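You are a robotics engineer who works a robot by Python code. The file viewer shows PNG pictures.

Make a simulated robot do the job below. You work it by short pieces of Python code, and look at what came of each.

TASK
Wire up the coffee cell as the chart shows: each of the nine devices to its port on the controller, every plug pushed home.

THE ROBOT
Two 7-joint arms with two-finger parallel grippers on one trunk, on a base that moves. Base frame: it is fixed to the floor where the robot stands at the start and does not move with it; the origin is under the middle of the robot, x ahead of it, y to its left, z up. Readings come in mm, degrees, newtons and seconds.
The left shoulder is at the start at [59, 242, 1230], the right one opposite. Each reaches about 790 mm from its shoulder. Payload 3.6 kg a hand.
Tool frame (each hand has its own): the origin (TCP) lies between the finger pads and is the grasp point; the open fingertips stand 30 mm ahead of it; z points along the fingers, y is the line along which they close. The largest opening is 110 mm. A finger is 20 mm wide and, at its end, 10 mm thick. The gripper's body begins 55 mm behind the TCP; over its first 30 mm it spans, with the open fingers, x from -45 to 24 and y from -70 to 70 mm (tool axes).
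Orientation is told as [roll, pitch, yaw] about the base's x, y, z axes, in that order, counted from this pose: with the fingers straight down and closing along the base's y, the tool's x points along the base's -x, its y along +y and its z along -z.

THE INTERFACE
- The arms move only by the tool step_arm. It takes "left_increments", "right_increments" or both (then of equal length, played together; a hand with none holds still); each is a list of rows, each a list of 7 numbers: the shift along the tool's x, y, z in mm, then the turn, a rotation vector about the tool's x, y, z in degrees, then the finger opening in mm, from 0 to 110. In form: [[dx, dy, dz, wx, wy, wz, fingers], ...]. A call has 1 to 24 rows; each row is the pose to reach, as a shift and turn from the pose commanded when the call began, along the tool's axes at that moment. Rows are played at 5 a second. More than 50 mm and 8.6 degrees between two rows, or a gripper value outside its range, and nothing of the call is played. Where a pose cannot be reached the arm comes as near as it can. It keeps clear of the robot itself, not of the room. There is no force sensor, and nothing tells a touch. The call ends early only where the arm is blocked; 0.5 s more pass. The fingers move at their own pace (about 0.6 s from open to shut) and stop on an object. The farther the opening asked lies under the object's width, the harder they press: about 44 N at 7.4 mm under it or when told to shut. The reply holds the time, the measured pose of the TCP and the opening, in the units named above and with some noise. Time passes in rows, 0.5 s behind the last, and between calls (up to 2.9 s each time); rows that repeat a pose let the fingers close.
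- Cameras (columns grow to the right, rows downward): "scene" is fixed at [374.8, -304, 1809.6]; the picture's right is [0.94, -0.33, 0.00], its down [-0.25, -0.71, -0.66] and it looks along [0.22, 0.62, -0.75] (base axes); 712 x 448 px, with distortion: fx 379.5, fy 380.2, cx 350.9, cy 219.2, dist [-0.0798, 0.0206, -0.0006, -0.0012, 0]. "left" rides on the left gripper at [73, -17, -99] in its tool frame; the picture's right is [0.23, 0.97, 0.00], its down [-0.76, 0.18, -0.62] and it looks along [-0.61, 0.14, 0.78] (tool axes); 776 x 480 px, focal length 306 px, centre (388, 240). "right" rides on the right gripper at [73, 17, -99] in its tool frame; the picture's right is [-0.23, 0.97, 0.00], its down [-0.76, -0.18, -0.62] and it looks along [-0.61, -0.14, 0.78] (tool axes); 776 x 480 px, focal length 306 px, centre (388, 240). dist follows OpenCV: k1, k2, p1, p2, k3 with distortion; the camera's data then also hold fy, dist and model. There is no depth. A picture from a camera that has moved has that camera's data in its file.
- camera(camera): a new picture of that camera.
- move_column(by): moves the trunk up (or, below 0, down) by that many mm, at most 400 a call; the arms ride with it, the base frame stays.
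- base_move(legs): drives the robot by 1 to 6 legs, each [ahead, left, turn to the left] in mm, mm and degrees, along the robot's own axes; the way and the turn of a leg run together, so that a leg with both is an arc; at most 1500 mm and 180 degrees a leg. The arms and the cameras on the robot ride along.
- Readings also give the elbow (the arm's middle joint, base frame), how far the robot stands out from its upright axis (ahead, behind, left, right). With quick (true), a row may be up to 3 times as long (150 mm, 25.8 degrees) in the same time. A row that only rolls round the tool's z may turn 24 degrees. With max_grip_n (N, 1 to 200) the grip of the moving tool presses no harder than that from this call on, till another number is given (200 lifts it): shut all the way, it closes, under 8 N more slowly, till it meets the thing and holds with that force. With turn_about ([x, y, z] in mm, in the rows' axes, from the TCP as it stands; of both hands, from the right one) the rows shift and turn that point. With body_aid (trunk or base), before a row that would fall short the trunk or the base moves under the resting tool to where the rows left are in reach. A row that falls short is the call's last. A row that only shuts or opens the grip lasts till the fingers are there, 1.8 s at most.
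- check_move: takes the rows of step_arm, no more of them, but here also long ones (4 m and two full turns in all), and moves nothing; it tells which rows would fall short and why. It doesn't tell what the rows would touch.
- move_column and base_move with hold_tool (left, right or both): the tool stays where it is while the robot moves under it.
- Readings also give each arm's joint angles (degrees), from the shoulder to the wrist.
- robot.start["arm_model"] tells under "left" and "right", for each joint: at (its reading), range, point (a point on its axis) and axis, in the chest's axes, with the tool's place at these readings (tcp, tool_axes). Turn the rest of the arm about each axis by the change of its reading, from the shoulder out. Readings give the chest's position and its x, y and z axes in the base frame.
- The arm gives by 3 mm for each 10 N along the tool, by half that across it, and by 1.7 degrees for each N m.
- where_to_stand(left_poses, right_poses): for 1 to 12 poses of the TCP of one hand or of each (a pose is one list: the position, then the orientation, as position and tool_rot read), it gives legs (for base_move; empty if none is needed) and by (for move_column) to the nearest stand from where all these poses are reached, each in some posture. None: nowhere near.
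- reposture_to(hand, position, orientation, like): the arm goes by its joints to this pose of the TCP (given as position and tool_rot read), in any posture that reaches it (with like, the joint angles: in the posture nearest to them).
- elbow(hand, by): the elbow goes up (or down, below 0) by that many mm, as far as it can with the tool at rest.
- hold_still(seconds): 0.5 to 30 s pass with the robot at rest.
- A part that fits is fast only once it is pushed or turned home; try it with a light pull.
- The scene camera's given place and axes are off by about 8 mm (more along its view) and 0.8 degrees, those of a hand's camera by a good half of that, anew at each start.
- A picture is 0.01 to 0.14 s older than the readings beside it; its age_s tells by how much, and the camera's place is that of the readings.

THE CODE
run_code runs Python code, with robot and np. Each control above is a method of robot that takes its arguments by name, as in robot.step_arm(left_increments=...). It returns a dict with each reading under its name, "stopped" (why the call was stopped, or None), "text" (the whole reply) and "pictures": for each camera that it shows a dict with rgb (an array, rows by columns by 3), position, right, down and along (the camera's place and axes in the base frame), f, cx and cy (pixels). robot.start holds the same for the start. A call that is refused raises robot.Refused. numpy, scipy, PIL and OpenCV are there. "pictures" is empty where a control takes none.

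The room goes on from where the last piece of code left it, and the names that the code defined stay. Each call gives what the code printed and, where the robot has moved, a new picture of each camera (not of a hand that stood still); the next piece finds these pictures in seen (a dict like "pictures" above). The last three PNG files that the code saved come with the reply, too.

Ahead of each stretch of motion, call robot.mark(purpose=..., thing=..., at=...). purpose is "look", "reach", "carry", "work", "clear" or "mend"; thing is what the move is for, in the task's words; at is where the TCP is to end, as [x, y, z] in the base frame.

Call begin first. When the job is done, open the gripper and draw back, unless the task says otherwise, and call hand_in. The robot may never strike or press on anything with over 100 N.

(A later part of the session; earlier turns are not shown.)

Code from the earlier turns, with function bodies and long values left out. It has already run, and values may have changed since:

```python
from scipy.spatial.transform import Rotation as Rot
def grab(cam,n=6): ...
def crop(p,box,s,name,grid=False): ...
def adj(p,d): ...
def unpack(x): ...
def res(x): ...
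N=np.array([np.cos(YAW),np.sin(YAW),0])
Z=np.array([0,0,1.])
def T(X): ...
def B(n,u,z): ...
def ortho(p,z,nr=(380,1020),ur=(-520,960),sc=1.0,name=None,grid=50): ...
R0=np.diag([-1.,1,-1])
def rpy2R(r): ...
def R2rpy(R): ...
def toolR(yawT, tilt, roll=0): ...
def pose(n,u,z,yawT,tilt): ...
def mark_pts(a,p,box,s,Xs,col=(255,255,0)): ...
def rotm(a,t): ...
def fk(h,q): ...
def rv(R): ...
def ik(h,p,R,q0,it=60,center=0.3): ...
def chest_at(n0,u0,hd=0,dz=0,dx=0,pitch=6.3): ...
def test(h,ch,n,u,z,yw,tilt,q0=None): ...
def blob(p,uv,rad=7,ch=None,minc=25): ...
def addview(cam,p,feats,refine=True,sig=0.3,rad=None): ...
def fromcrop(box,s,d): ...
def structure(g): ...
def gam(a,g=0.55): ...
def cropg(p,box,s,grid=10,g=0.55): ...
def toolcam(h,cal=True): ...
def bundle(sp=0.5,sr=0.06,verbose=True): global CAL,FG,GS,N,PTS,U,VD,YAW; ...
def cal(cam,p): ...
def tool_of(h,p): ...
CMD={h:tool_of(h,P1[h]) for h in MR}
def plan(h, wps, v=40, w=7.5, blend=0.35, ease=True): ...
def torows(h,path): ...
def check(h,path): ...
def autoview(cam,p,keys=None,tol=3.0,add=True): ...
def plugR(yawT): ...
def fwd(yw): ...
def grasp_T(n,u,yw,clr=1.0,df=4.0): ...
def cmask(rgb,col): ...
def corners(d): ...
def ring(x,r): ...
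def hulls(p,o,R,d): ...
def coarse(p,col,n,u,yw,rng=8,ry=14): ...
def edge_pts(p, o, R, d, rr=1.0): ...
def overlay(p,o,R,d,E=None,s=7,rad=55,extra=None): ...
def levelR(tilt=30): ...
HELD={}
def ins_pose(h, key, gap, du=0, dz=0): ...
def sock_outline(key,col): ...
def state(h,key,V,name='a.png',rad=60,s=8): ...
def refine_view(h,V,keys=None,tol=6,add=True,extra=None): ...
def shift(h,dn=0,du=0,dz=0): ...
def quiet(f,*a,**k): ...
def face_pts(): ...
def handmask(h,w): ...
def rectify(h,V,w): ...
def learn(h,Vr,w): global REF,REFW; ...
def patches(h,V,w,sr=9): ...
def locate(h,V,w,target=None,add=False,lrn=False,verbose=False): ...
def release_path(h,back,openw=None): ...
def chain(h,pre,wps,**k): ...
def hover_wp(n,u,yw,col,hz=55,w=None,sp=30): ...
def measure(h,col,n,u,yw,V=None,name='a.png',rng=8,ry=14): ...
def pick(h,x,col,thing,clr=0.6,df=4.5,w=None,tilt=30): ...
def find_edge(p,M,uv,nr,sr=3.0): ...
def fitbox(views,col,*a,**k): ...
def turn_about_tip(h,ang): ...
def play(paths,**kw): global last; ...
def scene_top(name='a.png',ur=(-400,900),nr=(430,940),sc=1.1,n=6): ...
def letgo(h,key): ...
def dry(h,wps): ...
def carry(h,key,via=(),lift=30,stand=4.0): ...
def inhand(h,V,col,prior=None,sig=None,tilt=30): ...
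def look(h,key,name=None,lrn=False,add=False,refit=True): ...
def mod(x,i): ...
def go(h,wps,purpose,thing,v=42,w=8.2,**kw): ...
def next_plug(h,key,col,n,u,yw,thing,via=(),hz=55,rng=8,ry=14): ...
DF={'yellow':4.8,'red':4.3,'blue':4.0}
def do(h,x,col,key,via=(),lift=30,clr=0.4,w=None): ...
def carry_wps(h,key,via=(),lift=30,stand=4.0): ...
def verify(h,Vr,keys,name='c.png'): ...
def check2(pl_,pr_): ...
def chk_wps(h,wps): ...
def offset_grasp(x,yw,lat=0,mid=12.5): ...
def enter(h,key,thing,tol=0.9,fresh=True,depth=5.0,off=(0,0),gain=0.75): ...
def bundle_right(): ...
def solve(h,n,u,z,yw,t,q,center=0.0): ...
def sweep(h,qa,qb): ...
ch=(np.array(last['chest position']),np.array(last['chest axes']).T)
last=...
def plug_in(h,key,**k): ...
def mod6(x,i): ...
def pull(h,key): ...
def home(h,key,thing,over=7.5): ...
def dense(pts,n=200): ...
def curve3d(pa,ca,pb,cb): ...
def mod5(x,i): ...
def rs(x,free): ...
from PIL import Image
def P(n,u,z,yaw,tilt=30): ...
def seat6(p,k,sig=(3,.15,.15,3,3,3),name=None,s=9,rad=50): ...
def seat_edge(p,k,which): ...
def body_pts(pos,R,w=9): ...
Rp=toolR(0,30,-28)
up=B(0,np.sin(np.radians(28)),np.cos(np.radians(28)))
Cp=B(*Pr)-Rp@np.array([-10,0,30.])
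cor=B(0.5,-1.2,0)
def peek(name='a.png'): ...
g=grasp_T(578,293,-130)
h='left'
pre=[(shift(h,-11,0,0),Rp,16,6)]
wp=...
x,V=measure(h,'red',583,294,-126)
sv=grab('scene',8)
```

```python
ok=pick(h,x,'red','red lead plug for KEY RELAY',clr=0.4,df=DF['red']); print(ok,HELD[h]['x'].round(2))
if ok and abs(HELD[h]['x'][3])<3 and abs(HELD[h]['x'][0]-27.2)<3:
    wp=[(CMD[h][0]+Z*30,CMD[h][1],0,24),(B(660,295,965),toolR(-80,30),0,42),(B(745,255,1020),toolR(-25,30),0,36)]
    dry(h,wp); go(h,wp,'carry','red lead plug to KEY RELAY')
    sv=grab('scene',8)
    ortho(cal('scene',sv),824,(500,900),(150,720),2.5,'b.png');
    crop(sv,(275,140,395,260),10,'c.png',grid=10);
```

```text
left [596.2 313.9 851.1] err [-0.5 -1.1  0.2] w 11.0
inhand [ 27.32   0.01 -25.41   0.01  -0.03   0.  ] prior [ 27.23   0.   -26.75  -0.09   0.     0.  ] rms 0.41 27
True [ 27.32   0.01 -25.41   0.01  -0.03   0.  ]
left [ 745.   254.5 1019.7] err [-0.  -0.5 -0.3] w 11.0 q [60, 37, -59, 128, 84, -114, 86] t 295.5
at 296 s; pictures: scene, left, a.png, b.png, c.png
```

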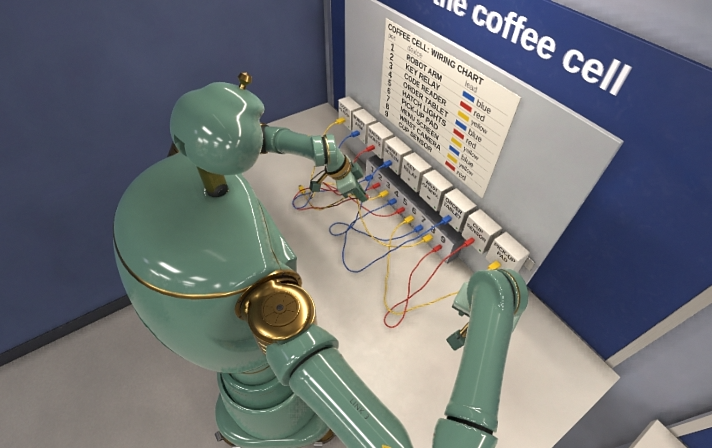

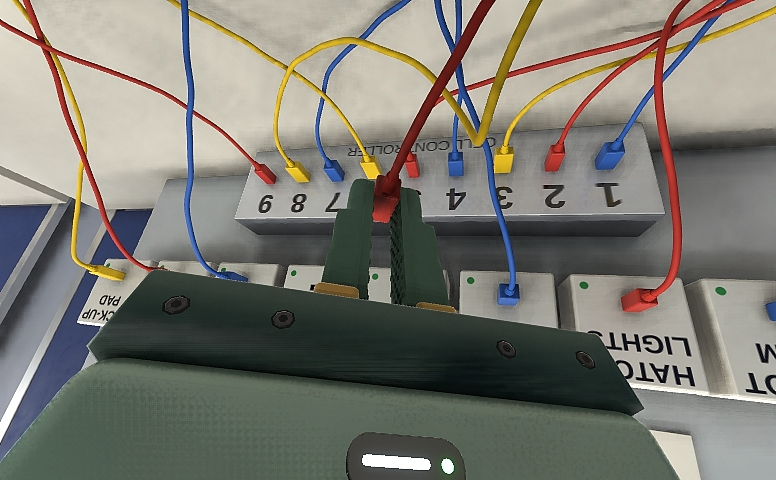

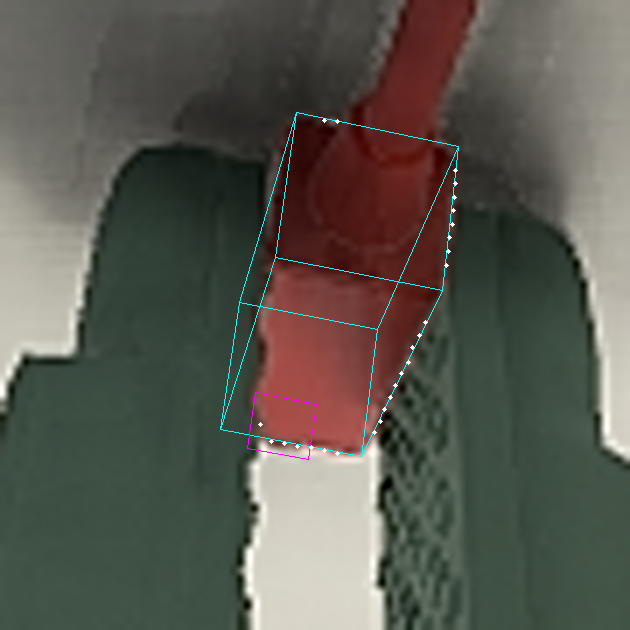

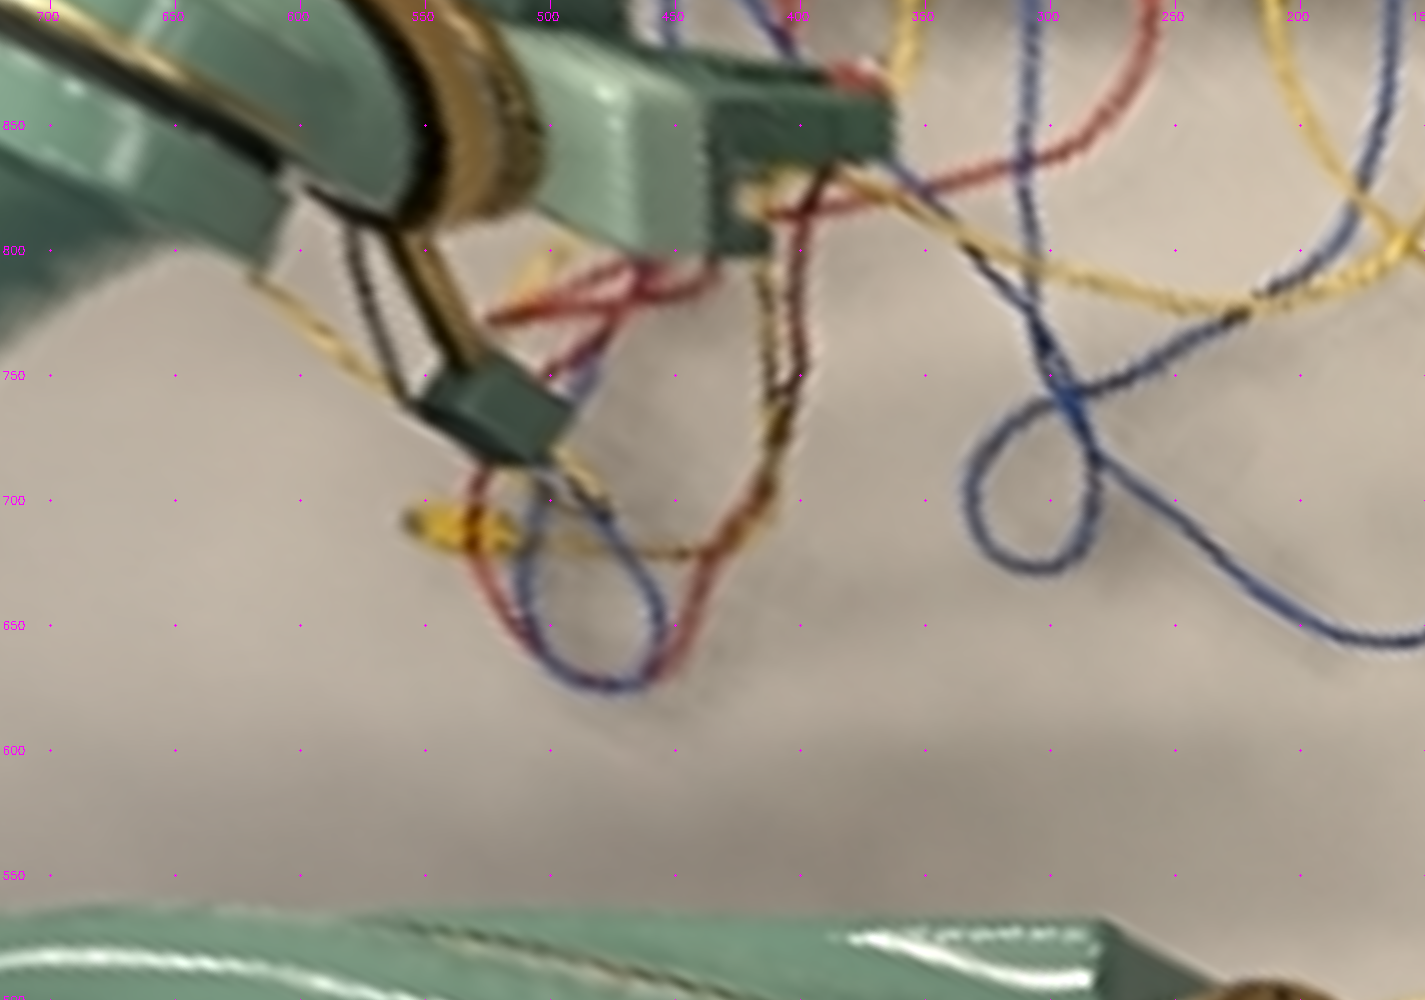

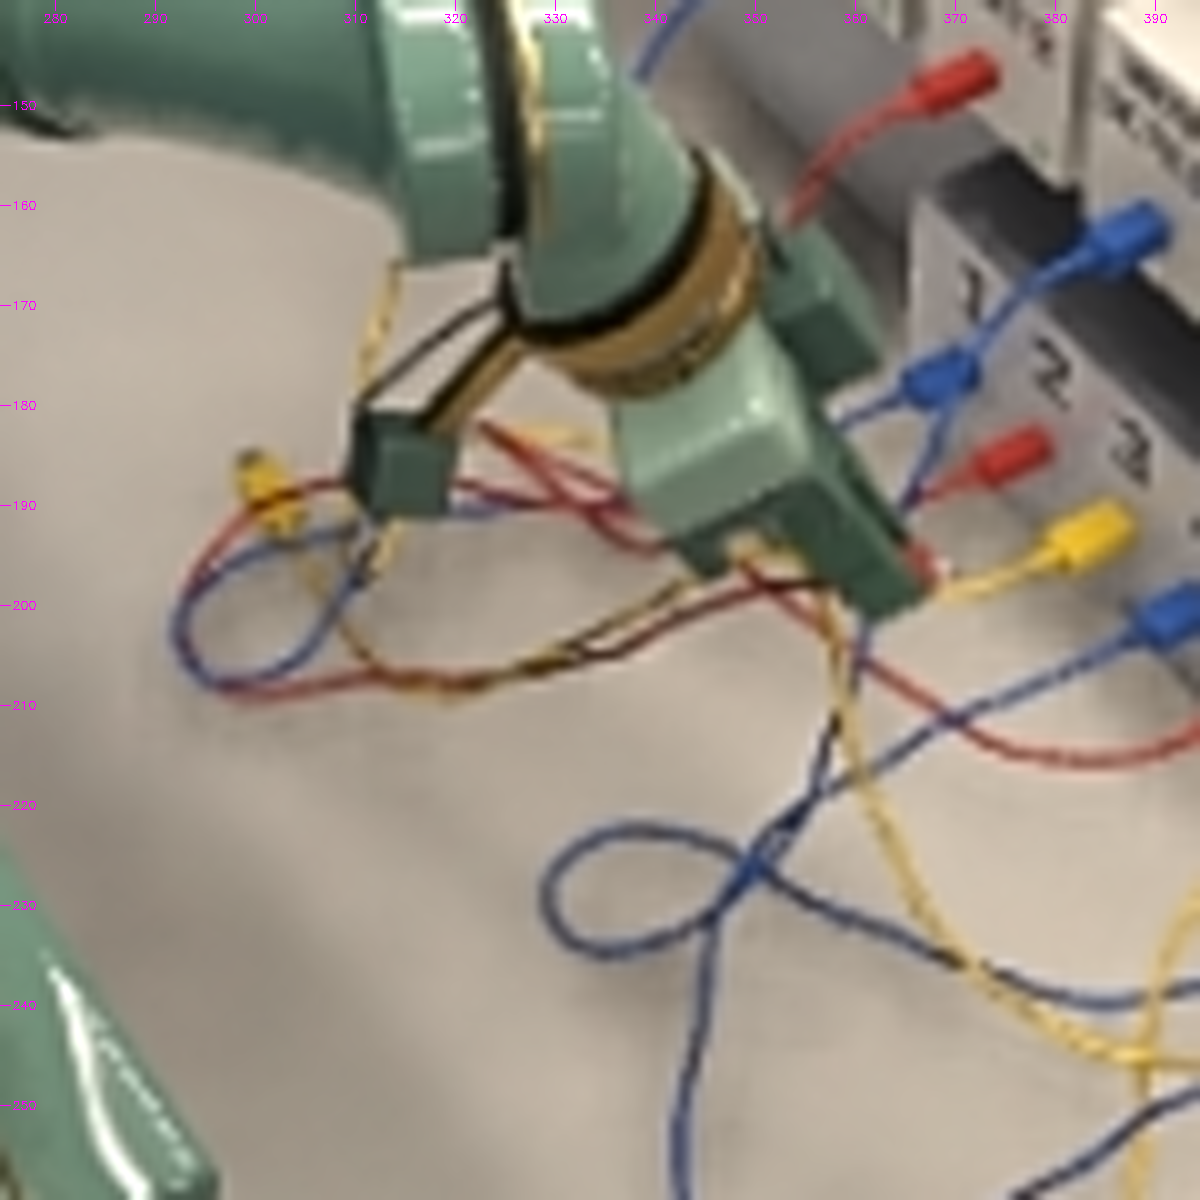

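```python
wp=carry_wps(h,'d5')[1:]; wp[0]=wp[0][:3]+(30,)
dry(h,wp); go(h,wp,'carry','red lead plug to KEY RELAY')
e,ang=look(h,'d5','a.png',lrn=True,add=True)
p=cal('left',HELD[h]['V'])
for k in ['d4','d3','p3','p5','p6','p7','p8','p9']:
    try: seat6(p,k)
    except Exception as ex: print(k,ex)
sv=grab('scene',8)
ortho(cal('scene',sv),824,(500,900),(150,720),2.5,'b.png');
crop(sv,(275,140,425,260),9,'c.png',grid=10);
```

```text
left [ 873.5  229.8 1030.4] err [ 1.6 -1.   0.6] w 11.0 q [70, 20, -62, 95, 78, -116, 98] t 297.7
  loc ['d6', 'l2', 'l3', 'l4', 'l5', 'l6'] + 30 patches; bad [] delta [-0.1 -0.9 -0.5] rms 0.14
d5 tip-socket (n,u,z) [-4.28  0.11  0.08] body gap 13.08 pitch,yaw,roll [ 0.18 -0.12 -0.03] track [-0.13 -0.45  0.09]
d4 blue gap -0.08 [ 0.02  0.03 -0.4   0.6   0.57] rms 0.12 48
d3 red gap 0.50 [ 0.01  0.03 -0.94  0.4   1.09] rms 0.11 54
p3 yellow gap 0.46 [-0.02 -0.02  0.7   1.06  0.15] rms 0.11 47
p5 red gap 0.57 [ 0.02  0.    0.21 -0.33 -1.8 ] rms 0.12 43
p6 yellow gap 0.44 [ 0.05 -0.01 -0.37 -0.01 -1.62] rms 0.11 46
p7 blue gap 0.46 [-0.07  0.02  0.48  0.1   1.4 ] rms 0.14 31
p8 yellow gap 0.50 [-0.03  0.02  0.55  0.5   0.78] rms 0.09 13
p9 red gap -0.00 [0. 0. 0. 0. 0.] rms nan 0
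at 298 s; pictures: scene, left, a.png, b.png, c.png
```

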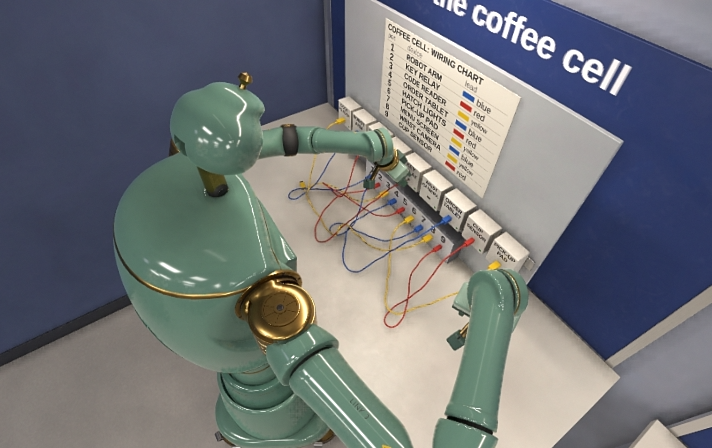

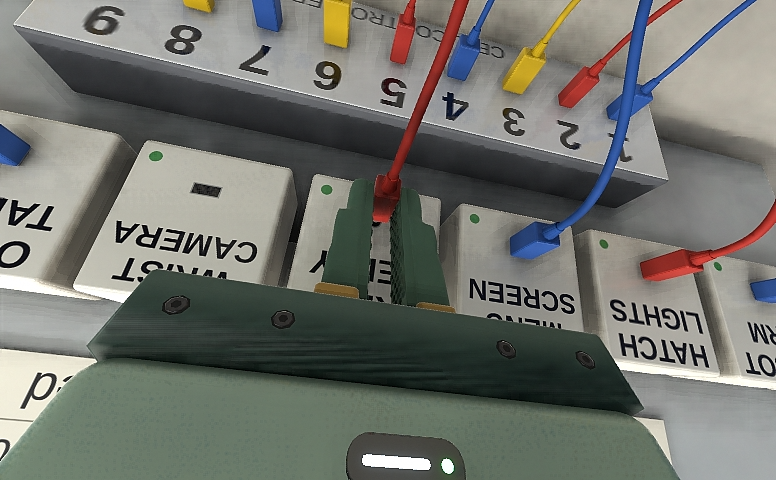

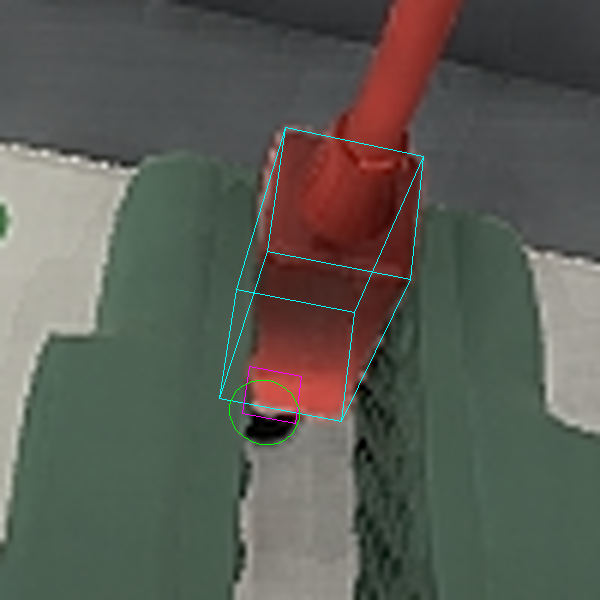

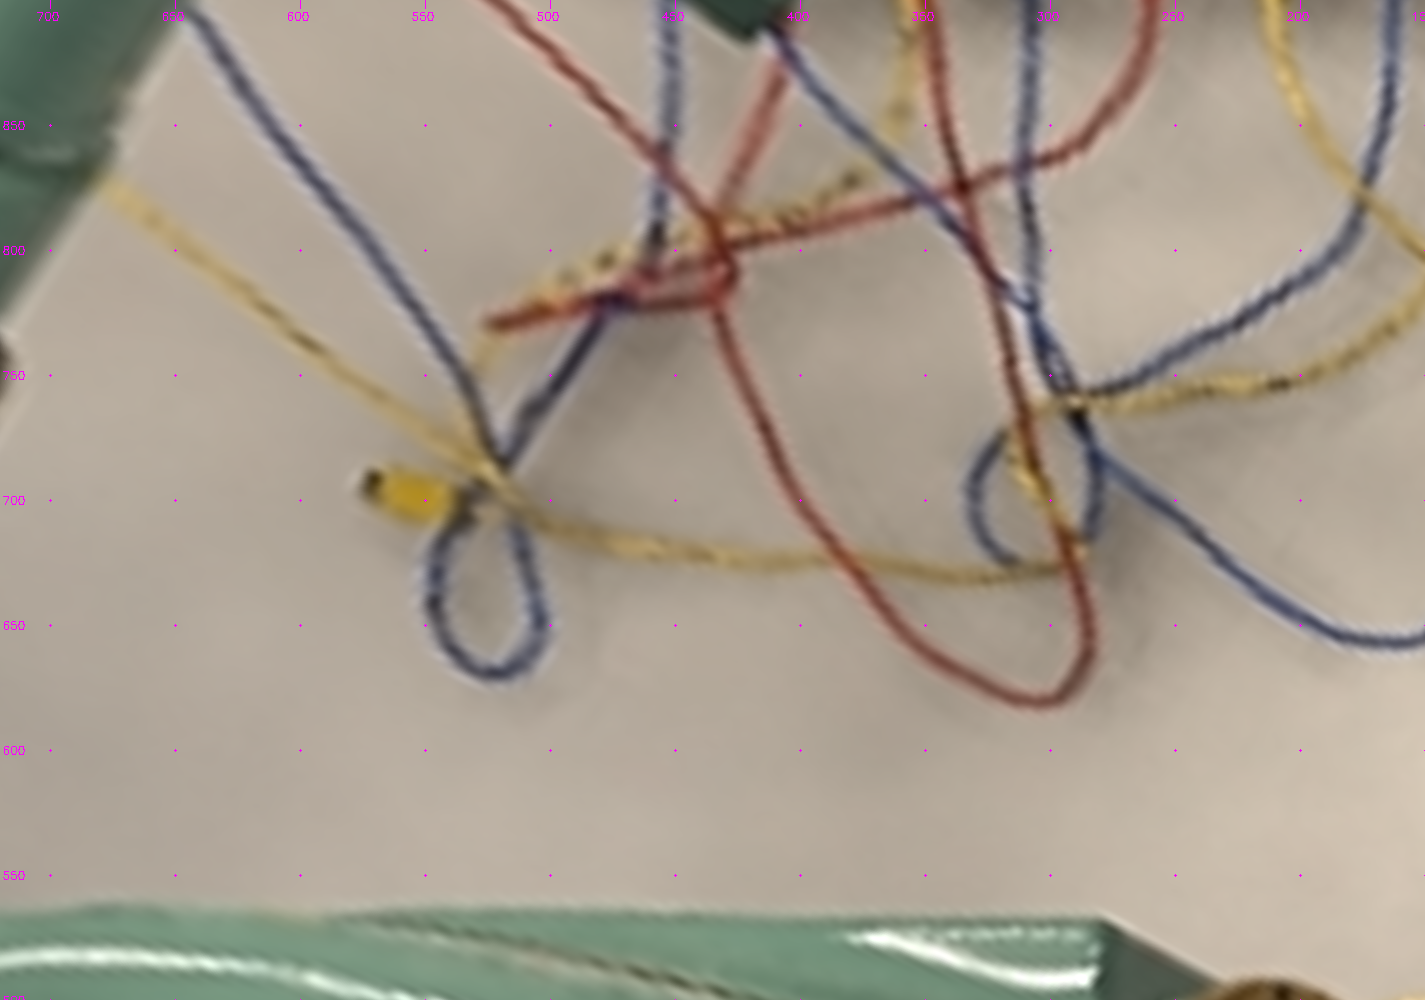

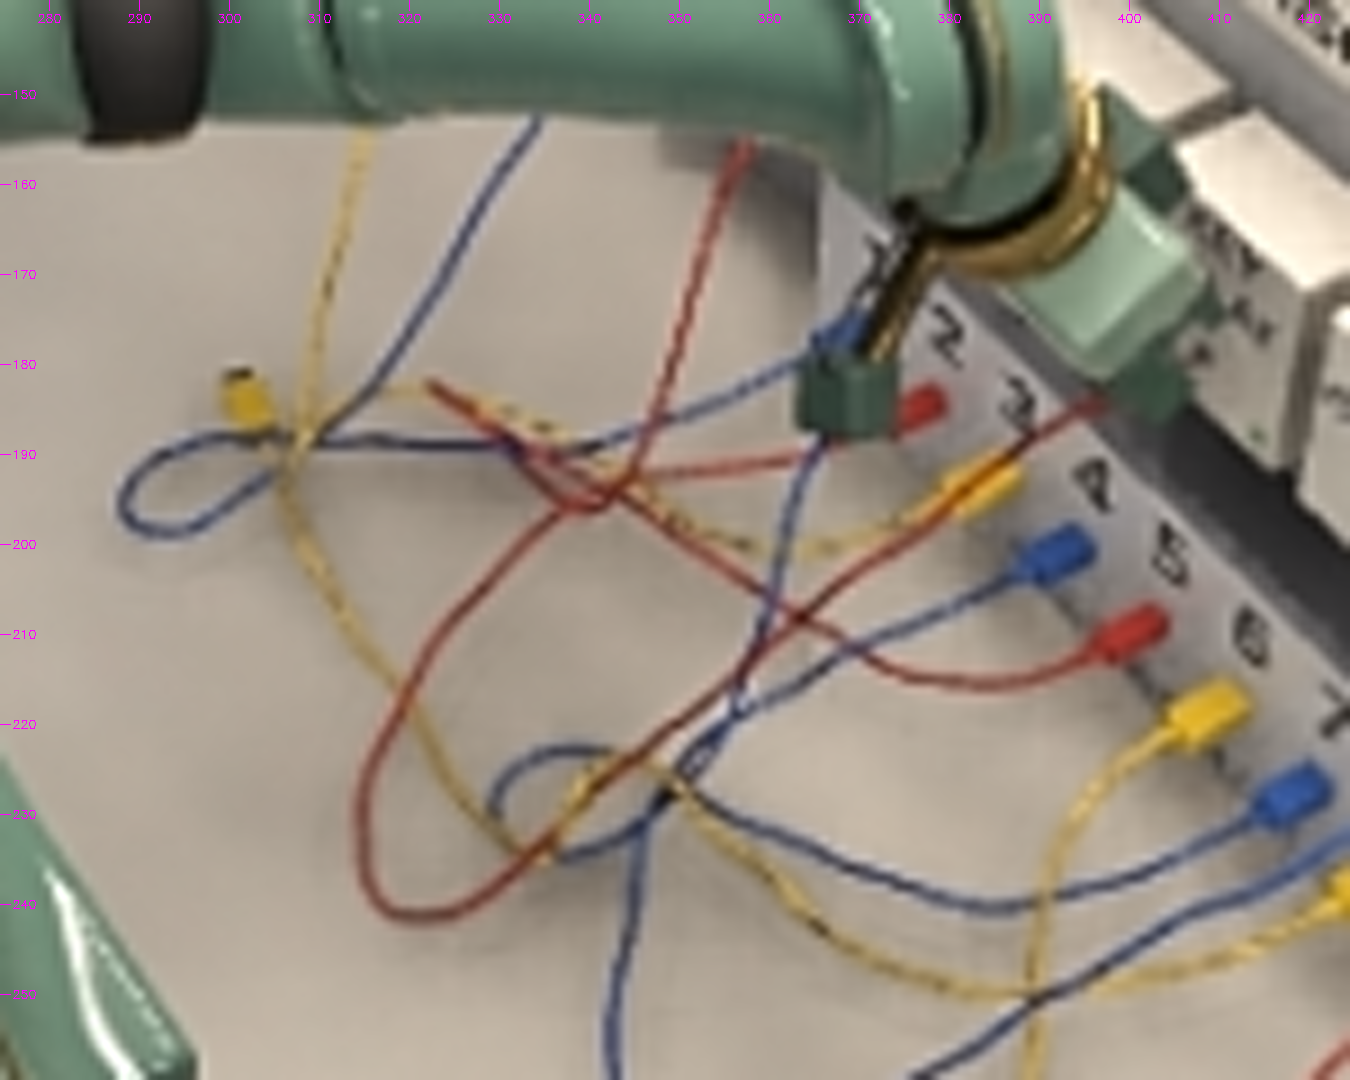

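```python
ok=plug_in(h,'d5',fresh=False); print(ok)
sv=grab('scene',12)
ortho(cal('scene',sv),824,(600,800),(420,660),5,'a.png',grid=20);
crop(sv,(280,165,345,215),18,'c.png',grid=5);
```

```text
left [ 878.6  229.6 1030.2] err [-2.6 -1.1  0.1] w 11.0
  loc ['d6', 'l2', 'l3', 'l4', 'l5', 'l6'] + 30 patches; bad [] delta [-0.6  0.1 -0.7] rms 0.12
d5 tip-socket (n,u,z) [1.94 0.02 0.5 ] body gap 6.86 pitch,yaw,roll [ 0.46 -0.06  0.08] track [-3.04 -0.62  0.38]
left [ 884.8  229.6 1029.9] err [-7.8 -1.2 -0.2] w 11.0
  loc ['d6', 'l2', 'l3', 'l4', 'l5', 'l6'] + 30 patches; bad [] delta [-0.6  0.5 -0.8] rms 0.13
d5 tip-socket (n,u,z) [ 7.85 -0.03  0.37] body gap 0.95 pitch,yaw,roll [ 1.05 -0.11  0.03] track [-8.23 -0.61  0.61]
left [ 884.5  230.  1031.2] err [ 1.7 -0.8  1.1] w 11.0
HOME gap 0.95 -> 0.96 lag 8.2 pull 1.1
True
at 302 s; pictures: scene, left, b.png, a.png, c.png
```

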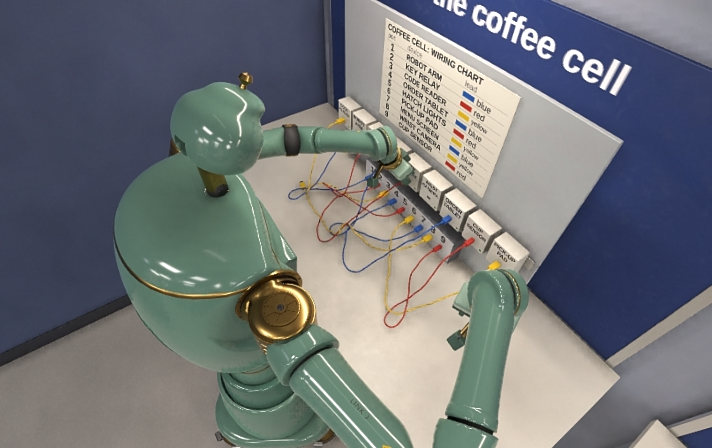

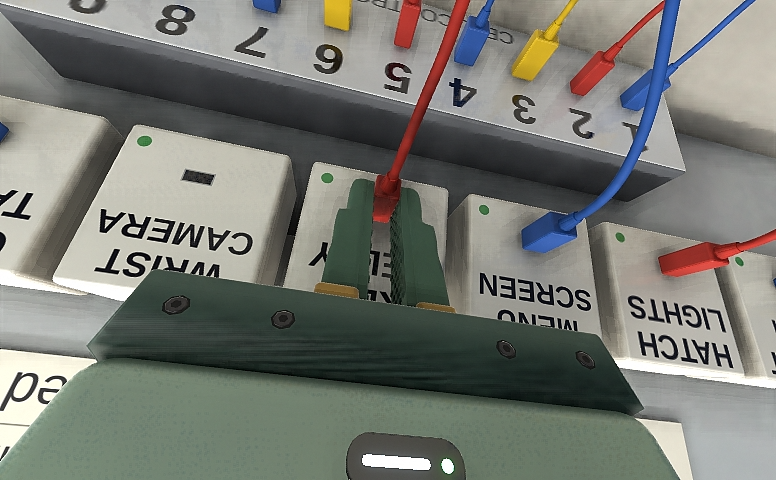

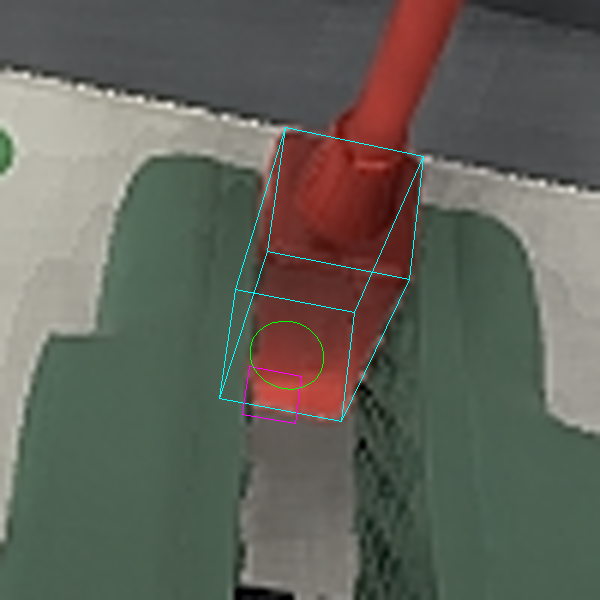

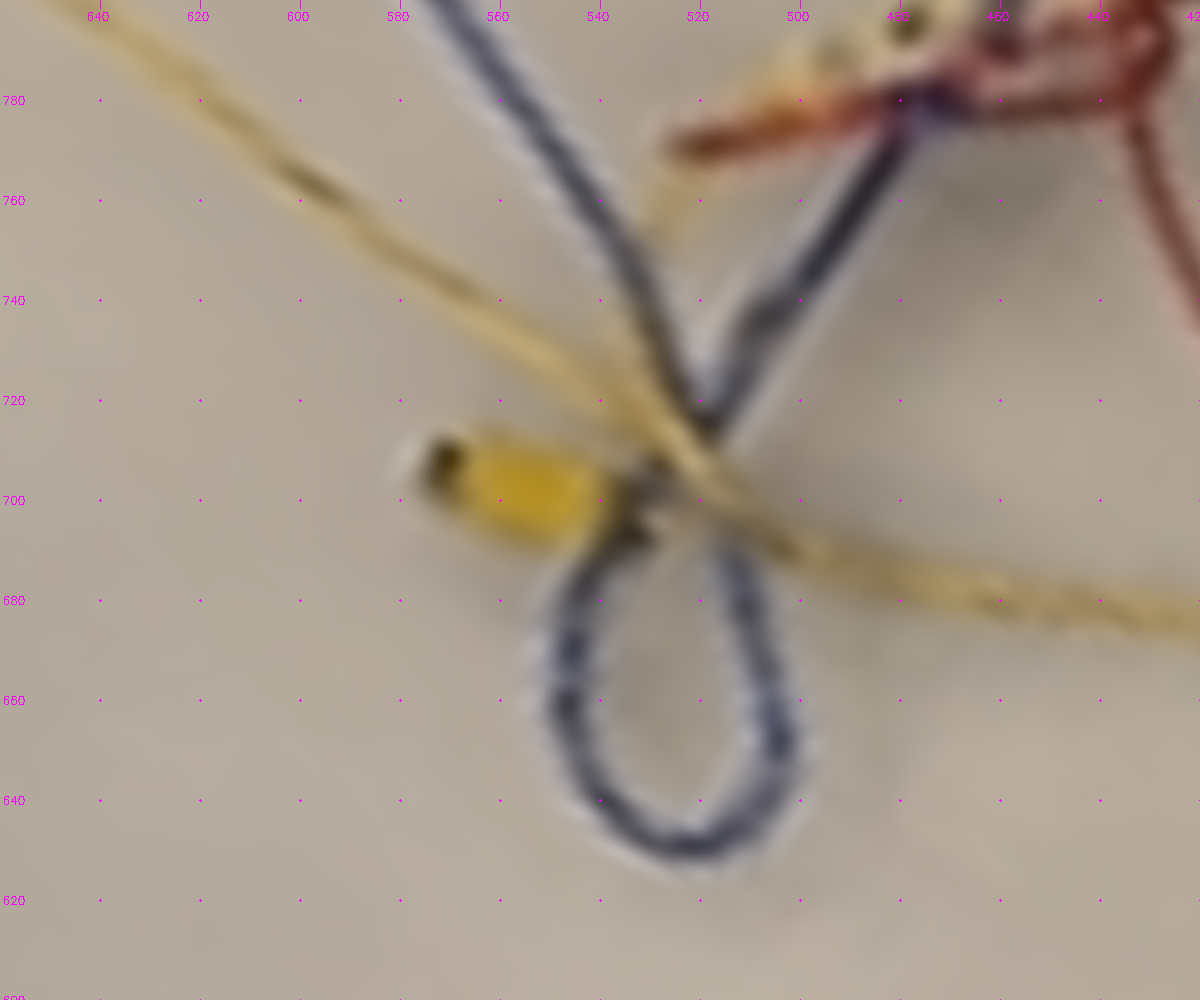

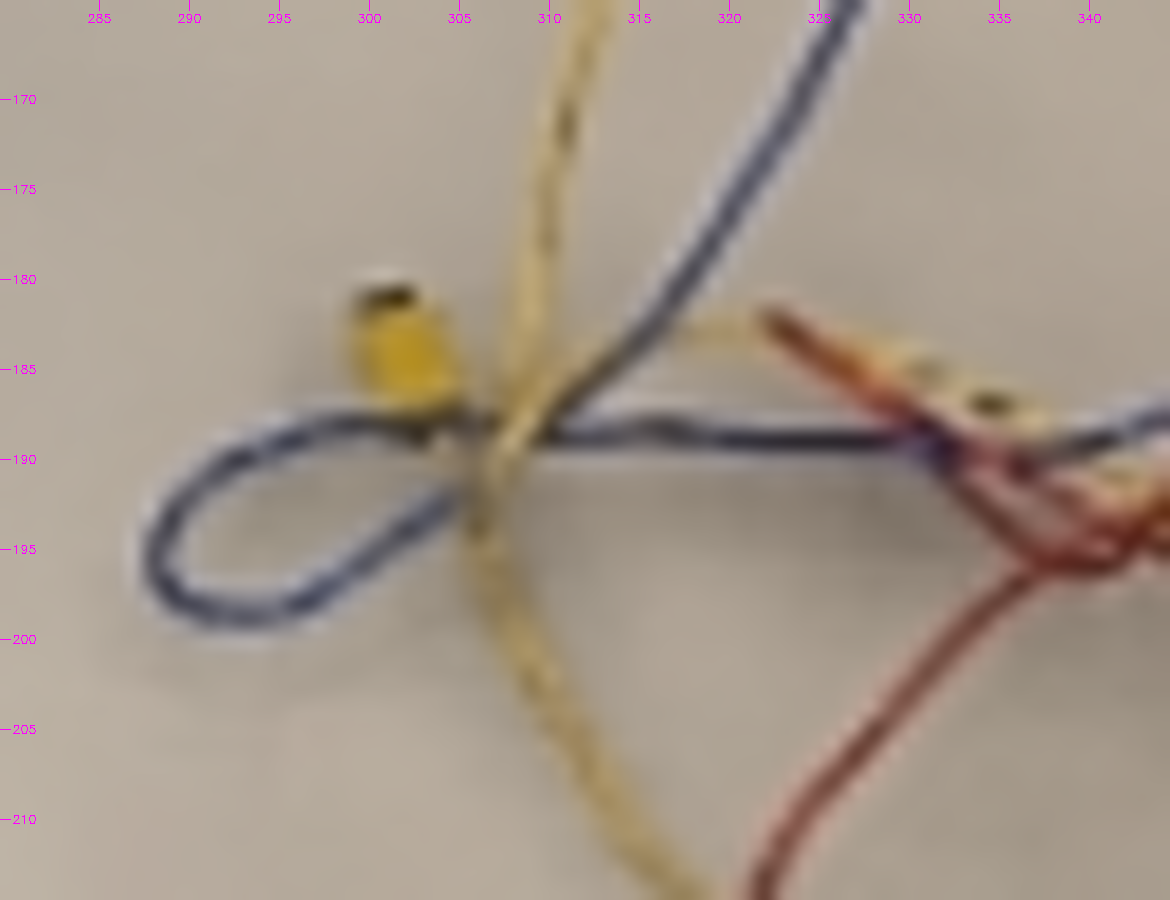

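```python
g=grasp_T(705,565,75,clr=0.4,df=4.8); print(g)
for yw,tl in [(75,30),(85,30),(65,30),(75,20)]:
    g=grasp_T(705,565,yw,clr=0.4,df=4.8)
    print(yw,tl,chk_wps('left',[P(864,230,1073,0),P(760,400,1050,35),P(g[0],g[1],930,yw,tl),P(g[0],g[1],906,yw,tl),P(g[0],g[1],851,yw,tl),P(600,510,862,55,tl),P(630,400,960,25,tl),P(740,200,1025,0,tl),P(890,138,1030,0,tl)]))
print([ (j['range']) for j in robot.start['arm_model']['left']['joints']] if 'joints' in robot.start['arm_model']['left'] else robot.start['arm_model']['left'])
```

```text
[697.75 537.93 850.93]
75 30 left hand would fall short: row 3, 7, 8 (row 3: joint 7 at its end (1 is at the shoulder); short by 8.0 mm and 2.0 degrees; another posture of the arm reaches the last pose; with body_aid the robot looks for a place from which the rows are in reach)
85 30 left hand would fall short: row 3, 4, 5, 6, 7, 8 (row 3: joint 3, 7 at its end (1 is at the shoulder); short by 52.0 mm and 14.0 degrees; another posture of the arm reaches the last pose; with body_aid the robot looks for a place from which the rows are in reach)
65 30 left hand would fall short: row 7, 8 (row 7: joint 4 at its end (1 is at the shoulder); short by 85.0 mm and 17.0 degrees; another posture of the arm reaches the last pose; with body_aid the robot looks for a place from which the rows are in reach)
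75 20 left hand would fall short: row 7 (row 7: joint 4 at its end (1 is at the shoulder); short by 47.0 mm and 10.0 degrees; another posture of the arm reaches the last pose; with body_aid the robot looks for a place from which the rows are in reach)
{'at': [151.3, 63.58, -121.48, 101.26, 163.86, -131.66, 82.56], 'range': [[-66.0, 170.0], [-23.0, 147.0], [-147.0, 147.0], [2.0, 144.0], [-164.0, 164.0], [-164.0, 164.0], [-172.0, 172.0]], 'point': [[19.4, 173.5, 0.2], [19.4, 241.5, 0.3], [39.4, 325.3, 36.8], [110.0, 509.9, 134.3], [191.5, 482.9, 178.8], [341.7, 375.8, 244.4], [347.8, 375.8, 189.8]], 'axis': [[0.0, -1.0, -0.0002], [-0.8774, -0.0001, 0.4797], [-0.2134, -0.8955, -0.3905], [0.524, 0.2324, -0.8194], [-0.767, 0.547, -0.3353], [-0.9086, -0.1133, 0.402], [-0.1108, 0.0, 0.9938]], 'slides': [False, False, False, False, False, False, False], 'tcp': [362.8, 375.8, 55.6], 'tool_axes': [[-0.9939, -0.0014, -0.1108], [-0.0014, 1.0, -0.0001], [0.1108, 0.0, -0.9938]]}
at 302 s; pictures: scene
```

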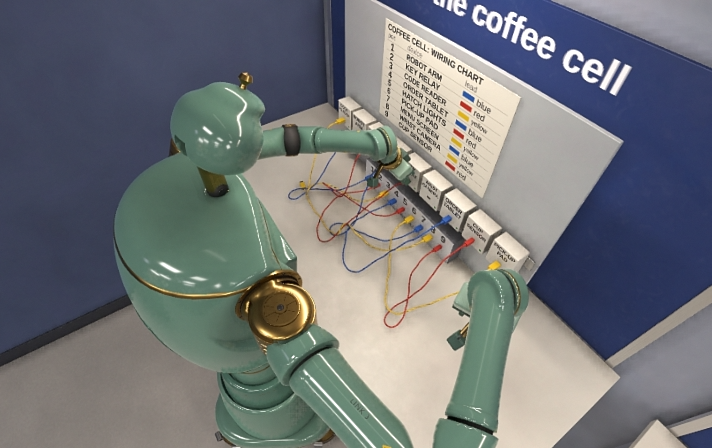

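```python
r=last; print(r['left_joint angles'], r['chest position'], r['chest axes'], T(np.array(r['left_elbow'])))
print(ch)
```

```text
[71.0, 19.1, -61.6, 92.1, 76.5, -114.5, 95.8] [295.2, 222.5, 1233.4] [[0.9685, 0.2236, -0.1101], [-0.2249, 0.9744, 0.0002], [0.1073, 0.0245, 0.9939]] [ 638.65  466.7  1112.8 ]
(array([ 295.6,  223.5, 1233.1]), array([[ 0.97, -0.23,  0.11],
       [ 0.22,  0.97,  0.02],
       [-0.11, -0.  ,  0.99]]))
at 302 s; pictures: none, as the robot has not moved
```

```python
c0=np.array(last['chest position']); Rch0=np.array(last['chest axes']).T
def sol(n,u,z,yw,t,q,dz=0,du=0,dn=0,center=0.0,it=60):
    c=c0+B(dn,du,dz); q,err,mg,Pj=ik('left',Rch0.T@(B(n,u,z)-c),Rch0.T@toolR(yw,t),q,center=center,it=it)
    return q,err,mg,np.array([T(c+Rch0@x) for x in Pj])
def follow(poses,q,center=0.0,**k):
    prev=poses[0]
    for ps in poses[1:]:
        for f in np.linspace(0,1,9)[1:]:
            cur=np.array(prev)*(1-f)+np.array(ps)*f; q,err,mg,Pj=sol(*cur,q,center=center,it=25,**k)
        print('  ',np.round(ps).astype(int).tolist(),q.round().astype(int).tolist(),'err %.1f mg %.0f'%(err,mg),'elbow',Pj[3].round(),'wrist',Pj[5].round()); prev=ps
q0=np.array(last['left_joint angles'])
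poses=[(884,230,1031,0,30),(864,230,1073,0,30),(770,400,1030,30,30),(698,538,906,75,30),(698,538,851,75,30),(610,520,862,50,30),(640,400,930,5,30),(740,200,1025,-5,30),(890,138,1030,0,30)]
for dz in (0,80,140):
    print('dz',dz); follow(poses,q0,center=0.1,dz=dz)
```

```text
dz 0
   [864, 230, 1073, 0, 30] [90, 25, -81, 98, 90, -106, 105] err 0.0 mg 46 elbow [ 654.  494. 1205.] wrist [ 769.  230. 1237.]
   [770, 400, 1030, 30, 30] [95, 52, -96, 124, 93, -112, 140] err 0.0 mg 20 elbow [ 575.  617. 1223.] wrist [ 688.  353. 1194.]
   [698, 538, 906, 75, 30] [68, 65, -89, 119, 85, -117, 172] err 0.7 mg 0 elbow [ 500.  660. 1159.] wrist [ 673.  446. 1070.]
   [698, 538, 851, 75, 30] [40, 59, -63, 112, 72, -119, 166] err 0.0 mg 6 elbow [ 474.  643. 1087.] wrist [ 673.  446. 1015.]
   [610, 520, 862, 50, 30] [-9, 57, -21, 135, 49, -114, 134] err 0.0 mg 9 elbow [ 340.  646. 1052.] wrist [ 549.  447. 1026.]
   [640, 400, 930, 5, 30] [6, 50, -29, 144, 57, -115, 97] err 16.2 mg 0 elbow [ 384.  621. 1022.] wrist [ 553.  395. 1086.]
   [740, 200, 1025, -5, 30] [84, 26, -86, 122, 89, -117, 127] err 0.0 mg 22 elbow [ 647.  497. 1169.] wrist [ 645.  208. 1189.]
   [890, 138, 1030, 0, 30] [87, 7, -84, 78, 82, -99, 102] err 0.0 mg 30 elbow [ 669.  399. 1185.] wrist [ 795.  138. 1194.]
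dz 80
   [864, 230, 1073, 0, 30] [73, 23, -73, 96, 75, -106, 100] err 0.0 mg 46 elbow [ 637.  486. 1203.] wrist [ 769.  230. 1237.]
   [770, 400, 1030, 30, 30] [68, 50, -80, 120, 77, -114, 136] err 0.0 mg 24 elbow [ 558.  611. 1211.] wrist [ 688.  353. 1194.]
   [698, 538, 906, 75, 30] [29, 54, -52, 108, 65, -119, 160] err 0.0 mg 12 elbow [ 457.  628. 1133.] wrist [ 673.  446. 1070.]
   [698, 538, 851, 75, 30] [6, 15, -4, 99, 22, -112, 115] err 0.0 mg 38 elbow [ 385.  470. 1010.] wrist [ 673.  446. 1015.]
   [610, 520, 862, 50, 30] [-18, 17, 1, 121, 19, -95, 89] err 0.0 mg 23 elbow [ 262.  482. 1028.] wrist [ 549.  447. 1026.]
   [640, 400, 930, 5, 30] [-12, 30, -16, 135, 34, -98, 67] err 0.0 mg 9 elbow [ 301.  537. 1041.] wrist [ 545.  392. 1094.]
   [740, 200, 1025, -5, 30] [23, -2, -36, 118, 43, -135, 79] err 0.0 mg 21 elbow [ 470.  364. 1019.] wrist [ 645.  208. 1189.]
   [890, 138, 1030, 0, 30] [62, 1, -60, 73, 55, -105, 89] err 0.0 mg 24 elbow [ 625.  368. 1147.] wrist [ 795.  138. 1194.]
dz 140
   [864, 230, 1073, 0, 30] [62, 21, -68, 92, 63, -102, 93] err 0.0 mg 44 elbow [ 615.  474. 1210.] wrist [ 769.  230. 1237.]
   [770, 400, 1030, 30, 30] [45, 45, -61, 114, 62, -114, 125] err 0.0 mg 30 elbow [ 522.  590. 1193.] wrist [ 688.  353. 1194.]
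   [698, 538, 906, 75, 30] [7, 26, -15, 98, 32, -113, 128] err 0.0 mg 44 elbow [ 394.  518. 1088.] wrist [ 673.  446. 1070.]
   [698, 538, 851, 75, 30] [6, 9, 1, 86, 8, -94, 106] err 0.0 mg 32 elbow [ 388.  438. 1063.] wrist [ 673.  446. 1015.]
   [610, 520, 862, 50, 30] [-17, 17, -3, 109, 11, -82, 89] err 0.0 mg 35 elbow [ 268.  482. 1086.] wrist [ 549.  447. 1026.]
   [640, 400, 930, 5, 30] [-12, 31, -21, 124, 25, -83, 65] err 0.0 mg 20 elbow [ 299.  544. 1105.] wrist [ 545.  392. 1094.]
   [740, 200, 1025, -5, 30] [20, 4, -39, 112, 34, -117, 74] err 0.0 mg 27 elbow [ 454.  391. 1073.] wrist [ 645.  208. 1189.]
   [890, 138, 1030, 0, 30] [56, -1, -58, 67, 45, -94, 82] err 0.0 mg 22 elbow [ 606.  357. 1181.] wrist [ 795.  138. 1194.]
at 302 s; pictures: none, as the robot has not moved
```

```python
def W_(n,u,z,yw,tl=30,w=30,sp=42): return (B(n,u,z),toolR(yw,tl),w,sp)
for yw in (70,75,80,85):
    g=grasp_T(705,565,yw,clr=0.4,df=4.8)
    wp=[W_(864,230,1073,0),W_(740,400,1010,25),W_(g[0],g[1],906,yw),W_(g[0],g[1],851,yw),W_(620,530,862,55),W_(690,400,950,10),W_(760,200,1025,-5),W_(890,138,1030,0)]
    print(yw,chk_wps('left',wp))
    print('   ',check('left',plan('left',wp[:4])))
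g=grasp_T(705,565,80,clr=0.4,df=4.8)
def pose6(n,u,z,yw,tl=30):
    return list(B(n,u,z))+list(Rot.from_matrix(toolR(yw,tl)@R0.T).as_euler('xyz',degrees=True))
print(robot.where_to_stand(left_poses=[pose6(g[0],g[1],906,80),pose6(g[0],g[1],851,80),pose6(890,138,1030,0)])['text'])
```

```text
70 every row is in reach
    every row is in reach
75 every row is in reach
    every row is in reach
80 every row is in reach
    every row is in reach
85 left hand would fall short: row 7 (row 7: the arm would meet the robot's body; short by 38.0 mm and 3.0 degrees; another posture of the arm reaches the last pose; with body_aid the robot looks for a place from which the rows are in reach)
    every row is in reach
legs: []
by: -100.0
at 302 s; pictures: scene
```

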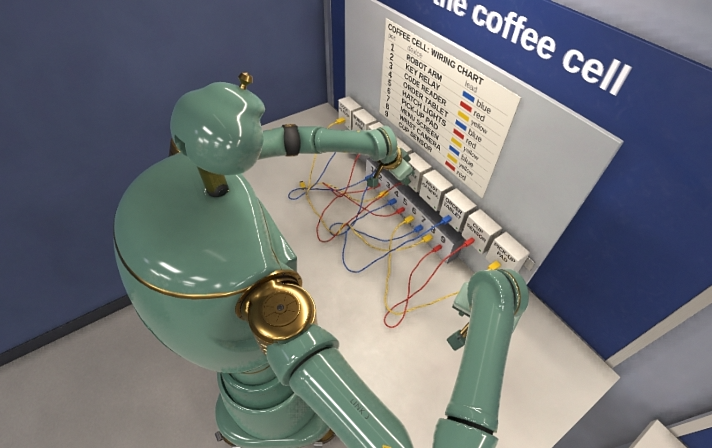

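```python
x,V=next_plug('left','d5','yellow',705,565,74,'yellow lead plug for WRIST CAMERA',via=[W_(745,400,1015,25)],hz=60,rng=10,ry=16)
Image.fromarray(np.clip(gam(V['rgb'],0.8),0,255).astype(np.uint8)).resize((1552,960),Image.LANCZOS).save('b.png')
```

```text
left [697.  539.4 910.4] err [-0.5  0.6 -1.1] w 39.7 q [52, 65, -68, 120, 85, -125, 171] t 306.2
plug yellow [702.2 566.3  76.7] rms 0.38 47
at 306 s; pictures: scene, left, a.png, b.png
```

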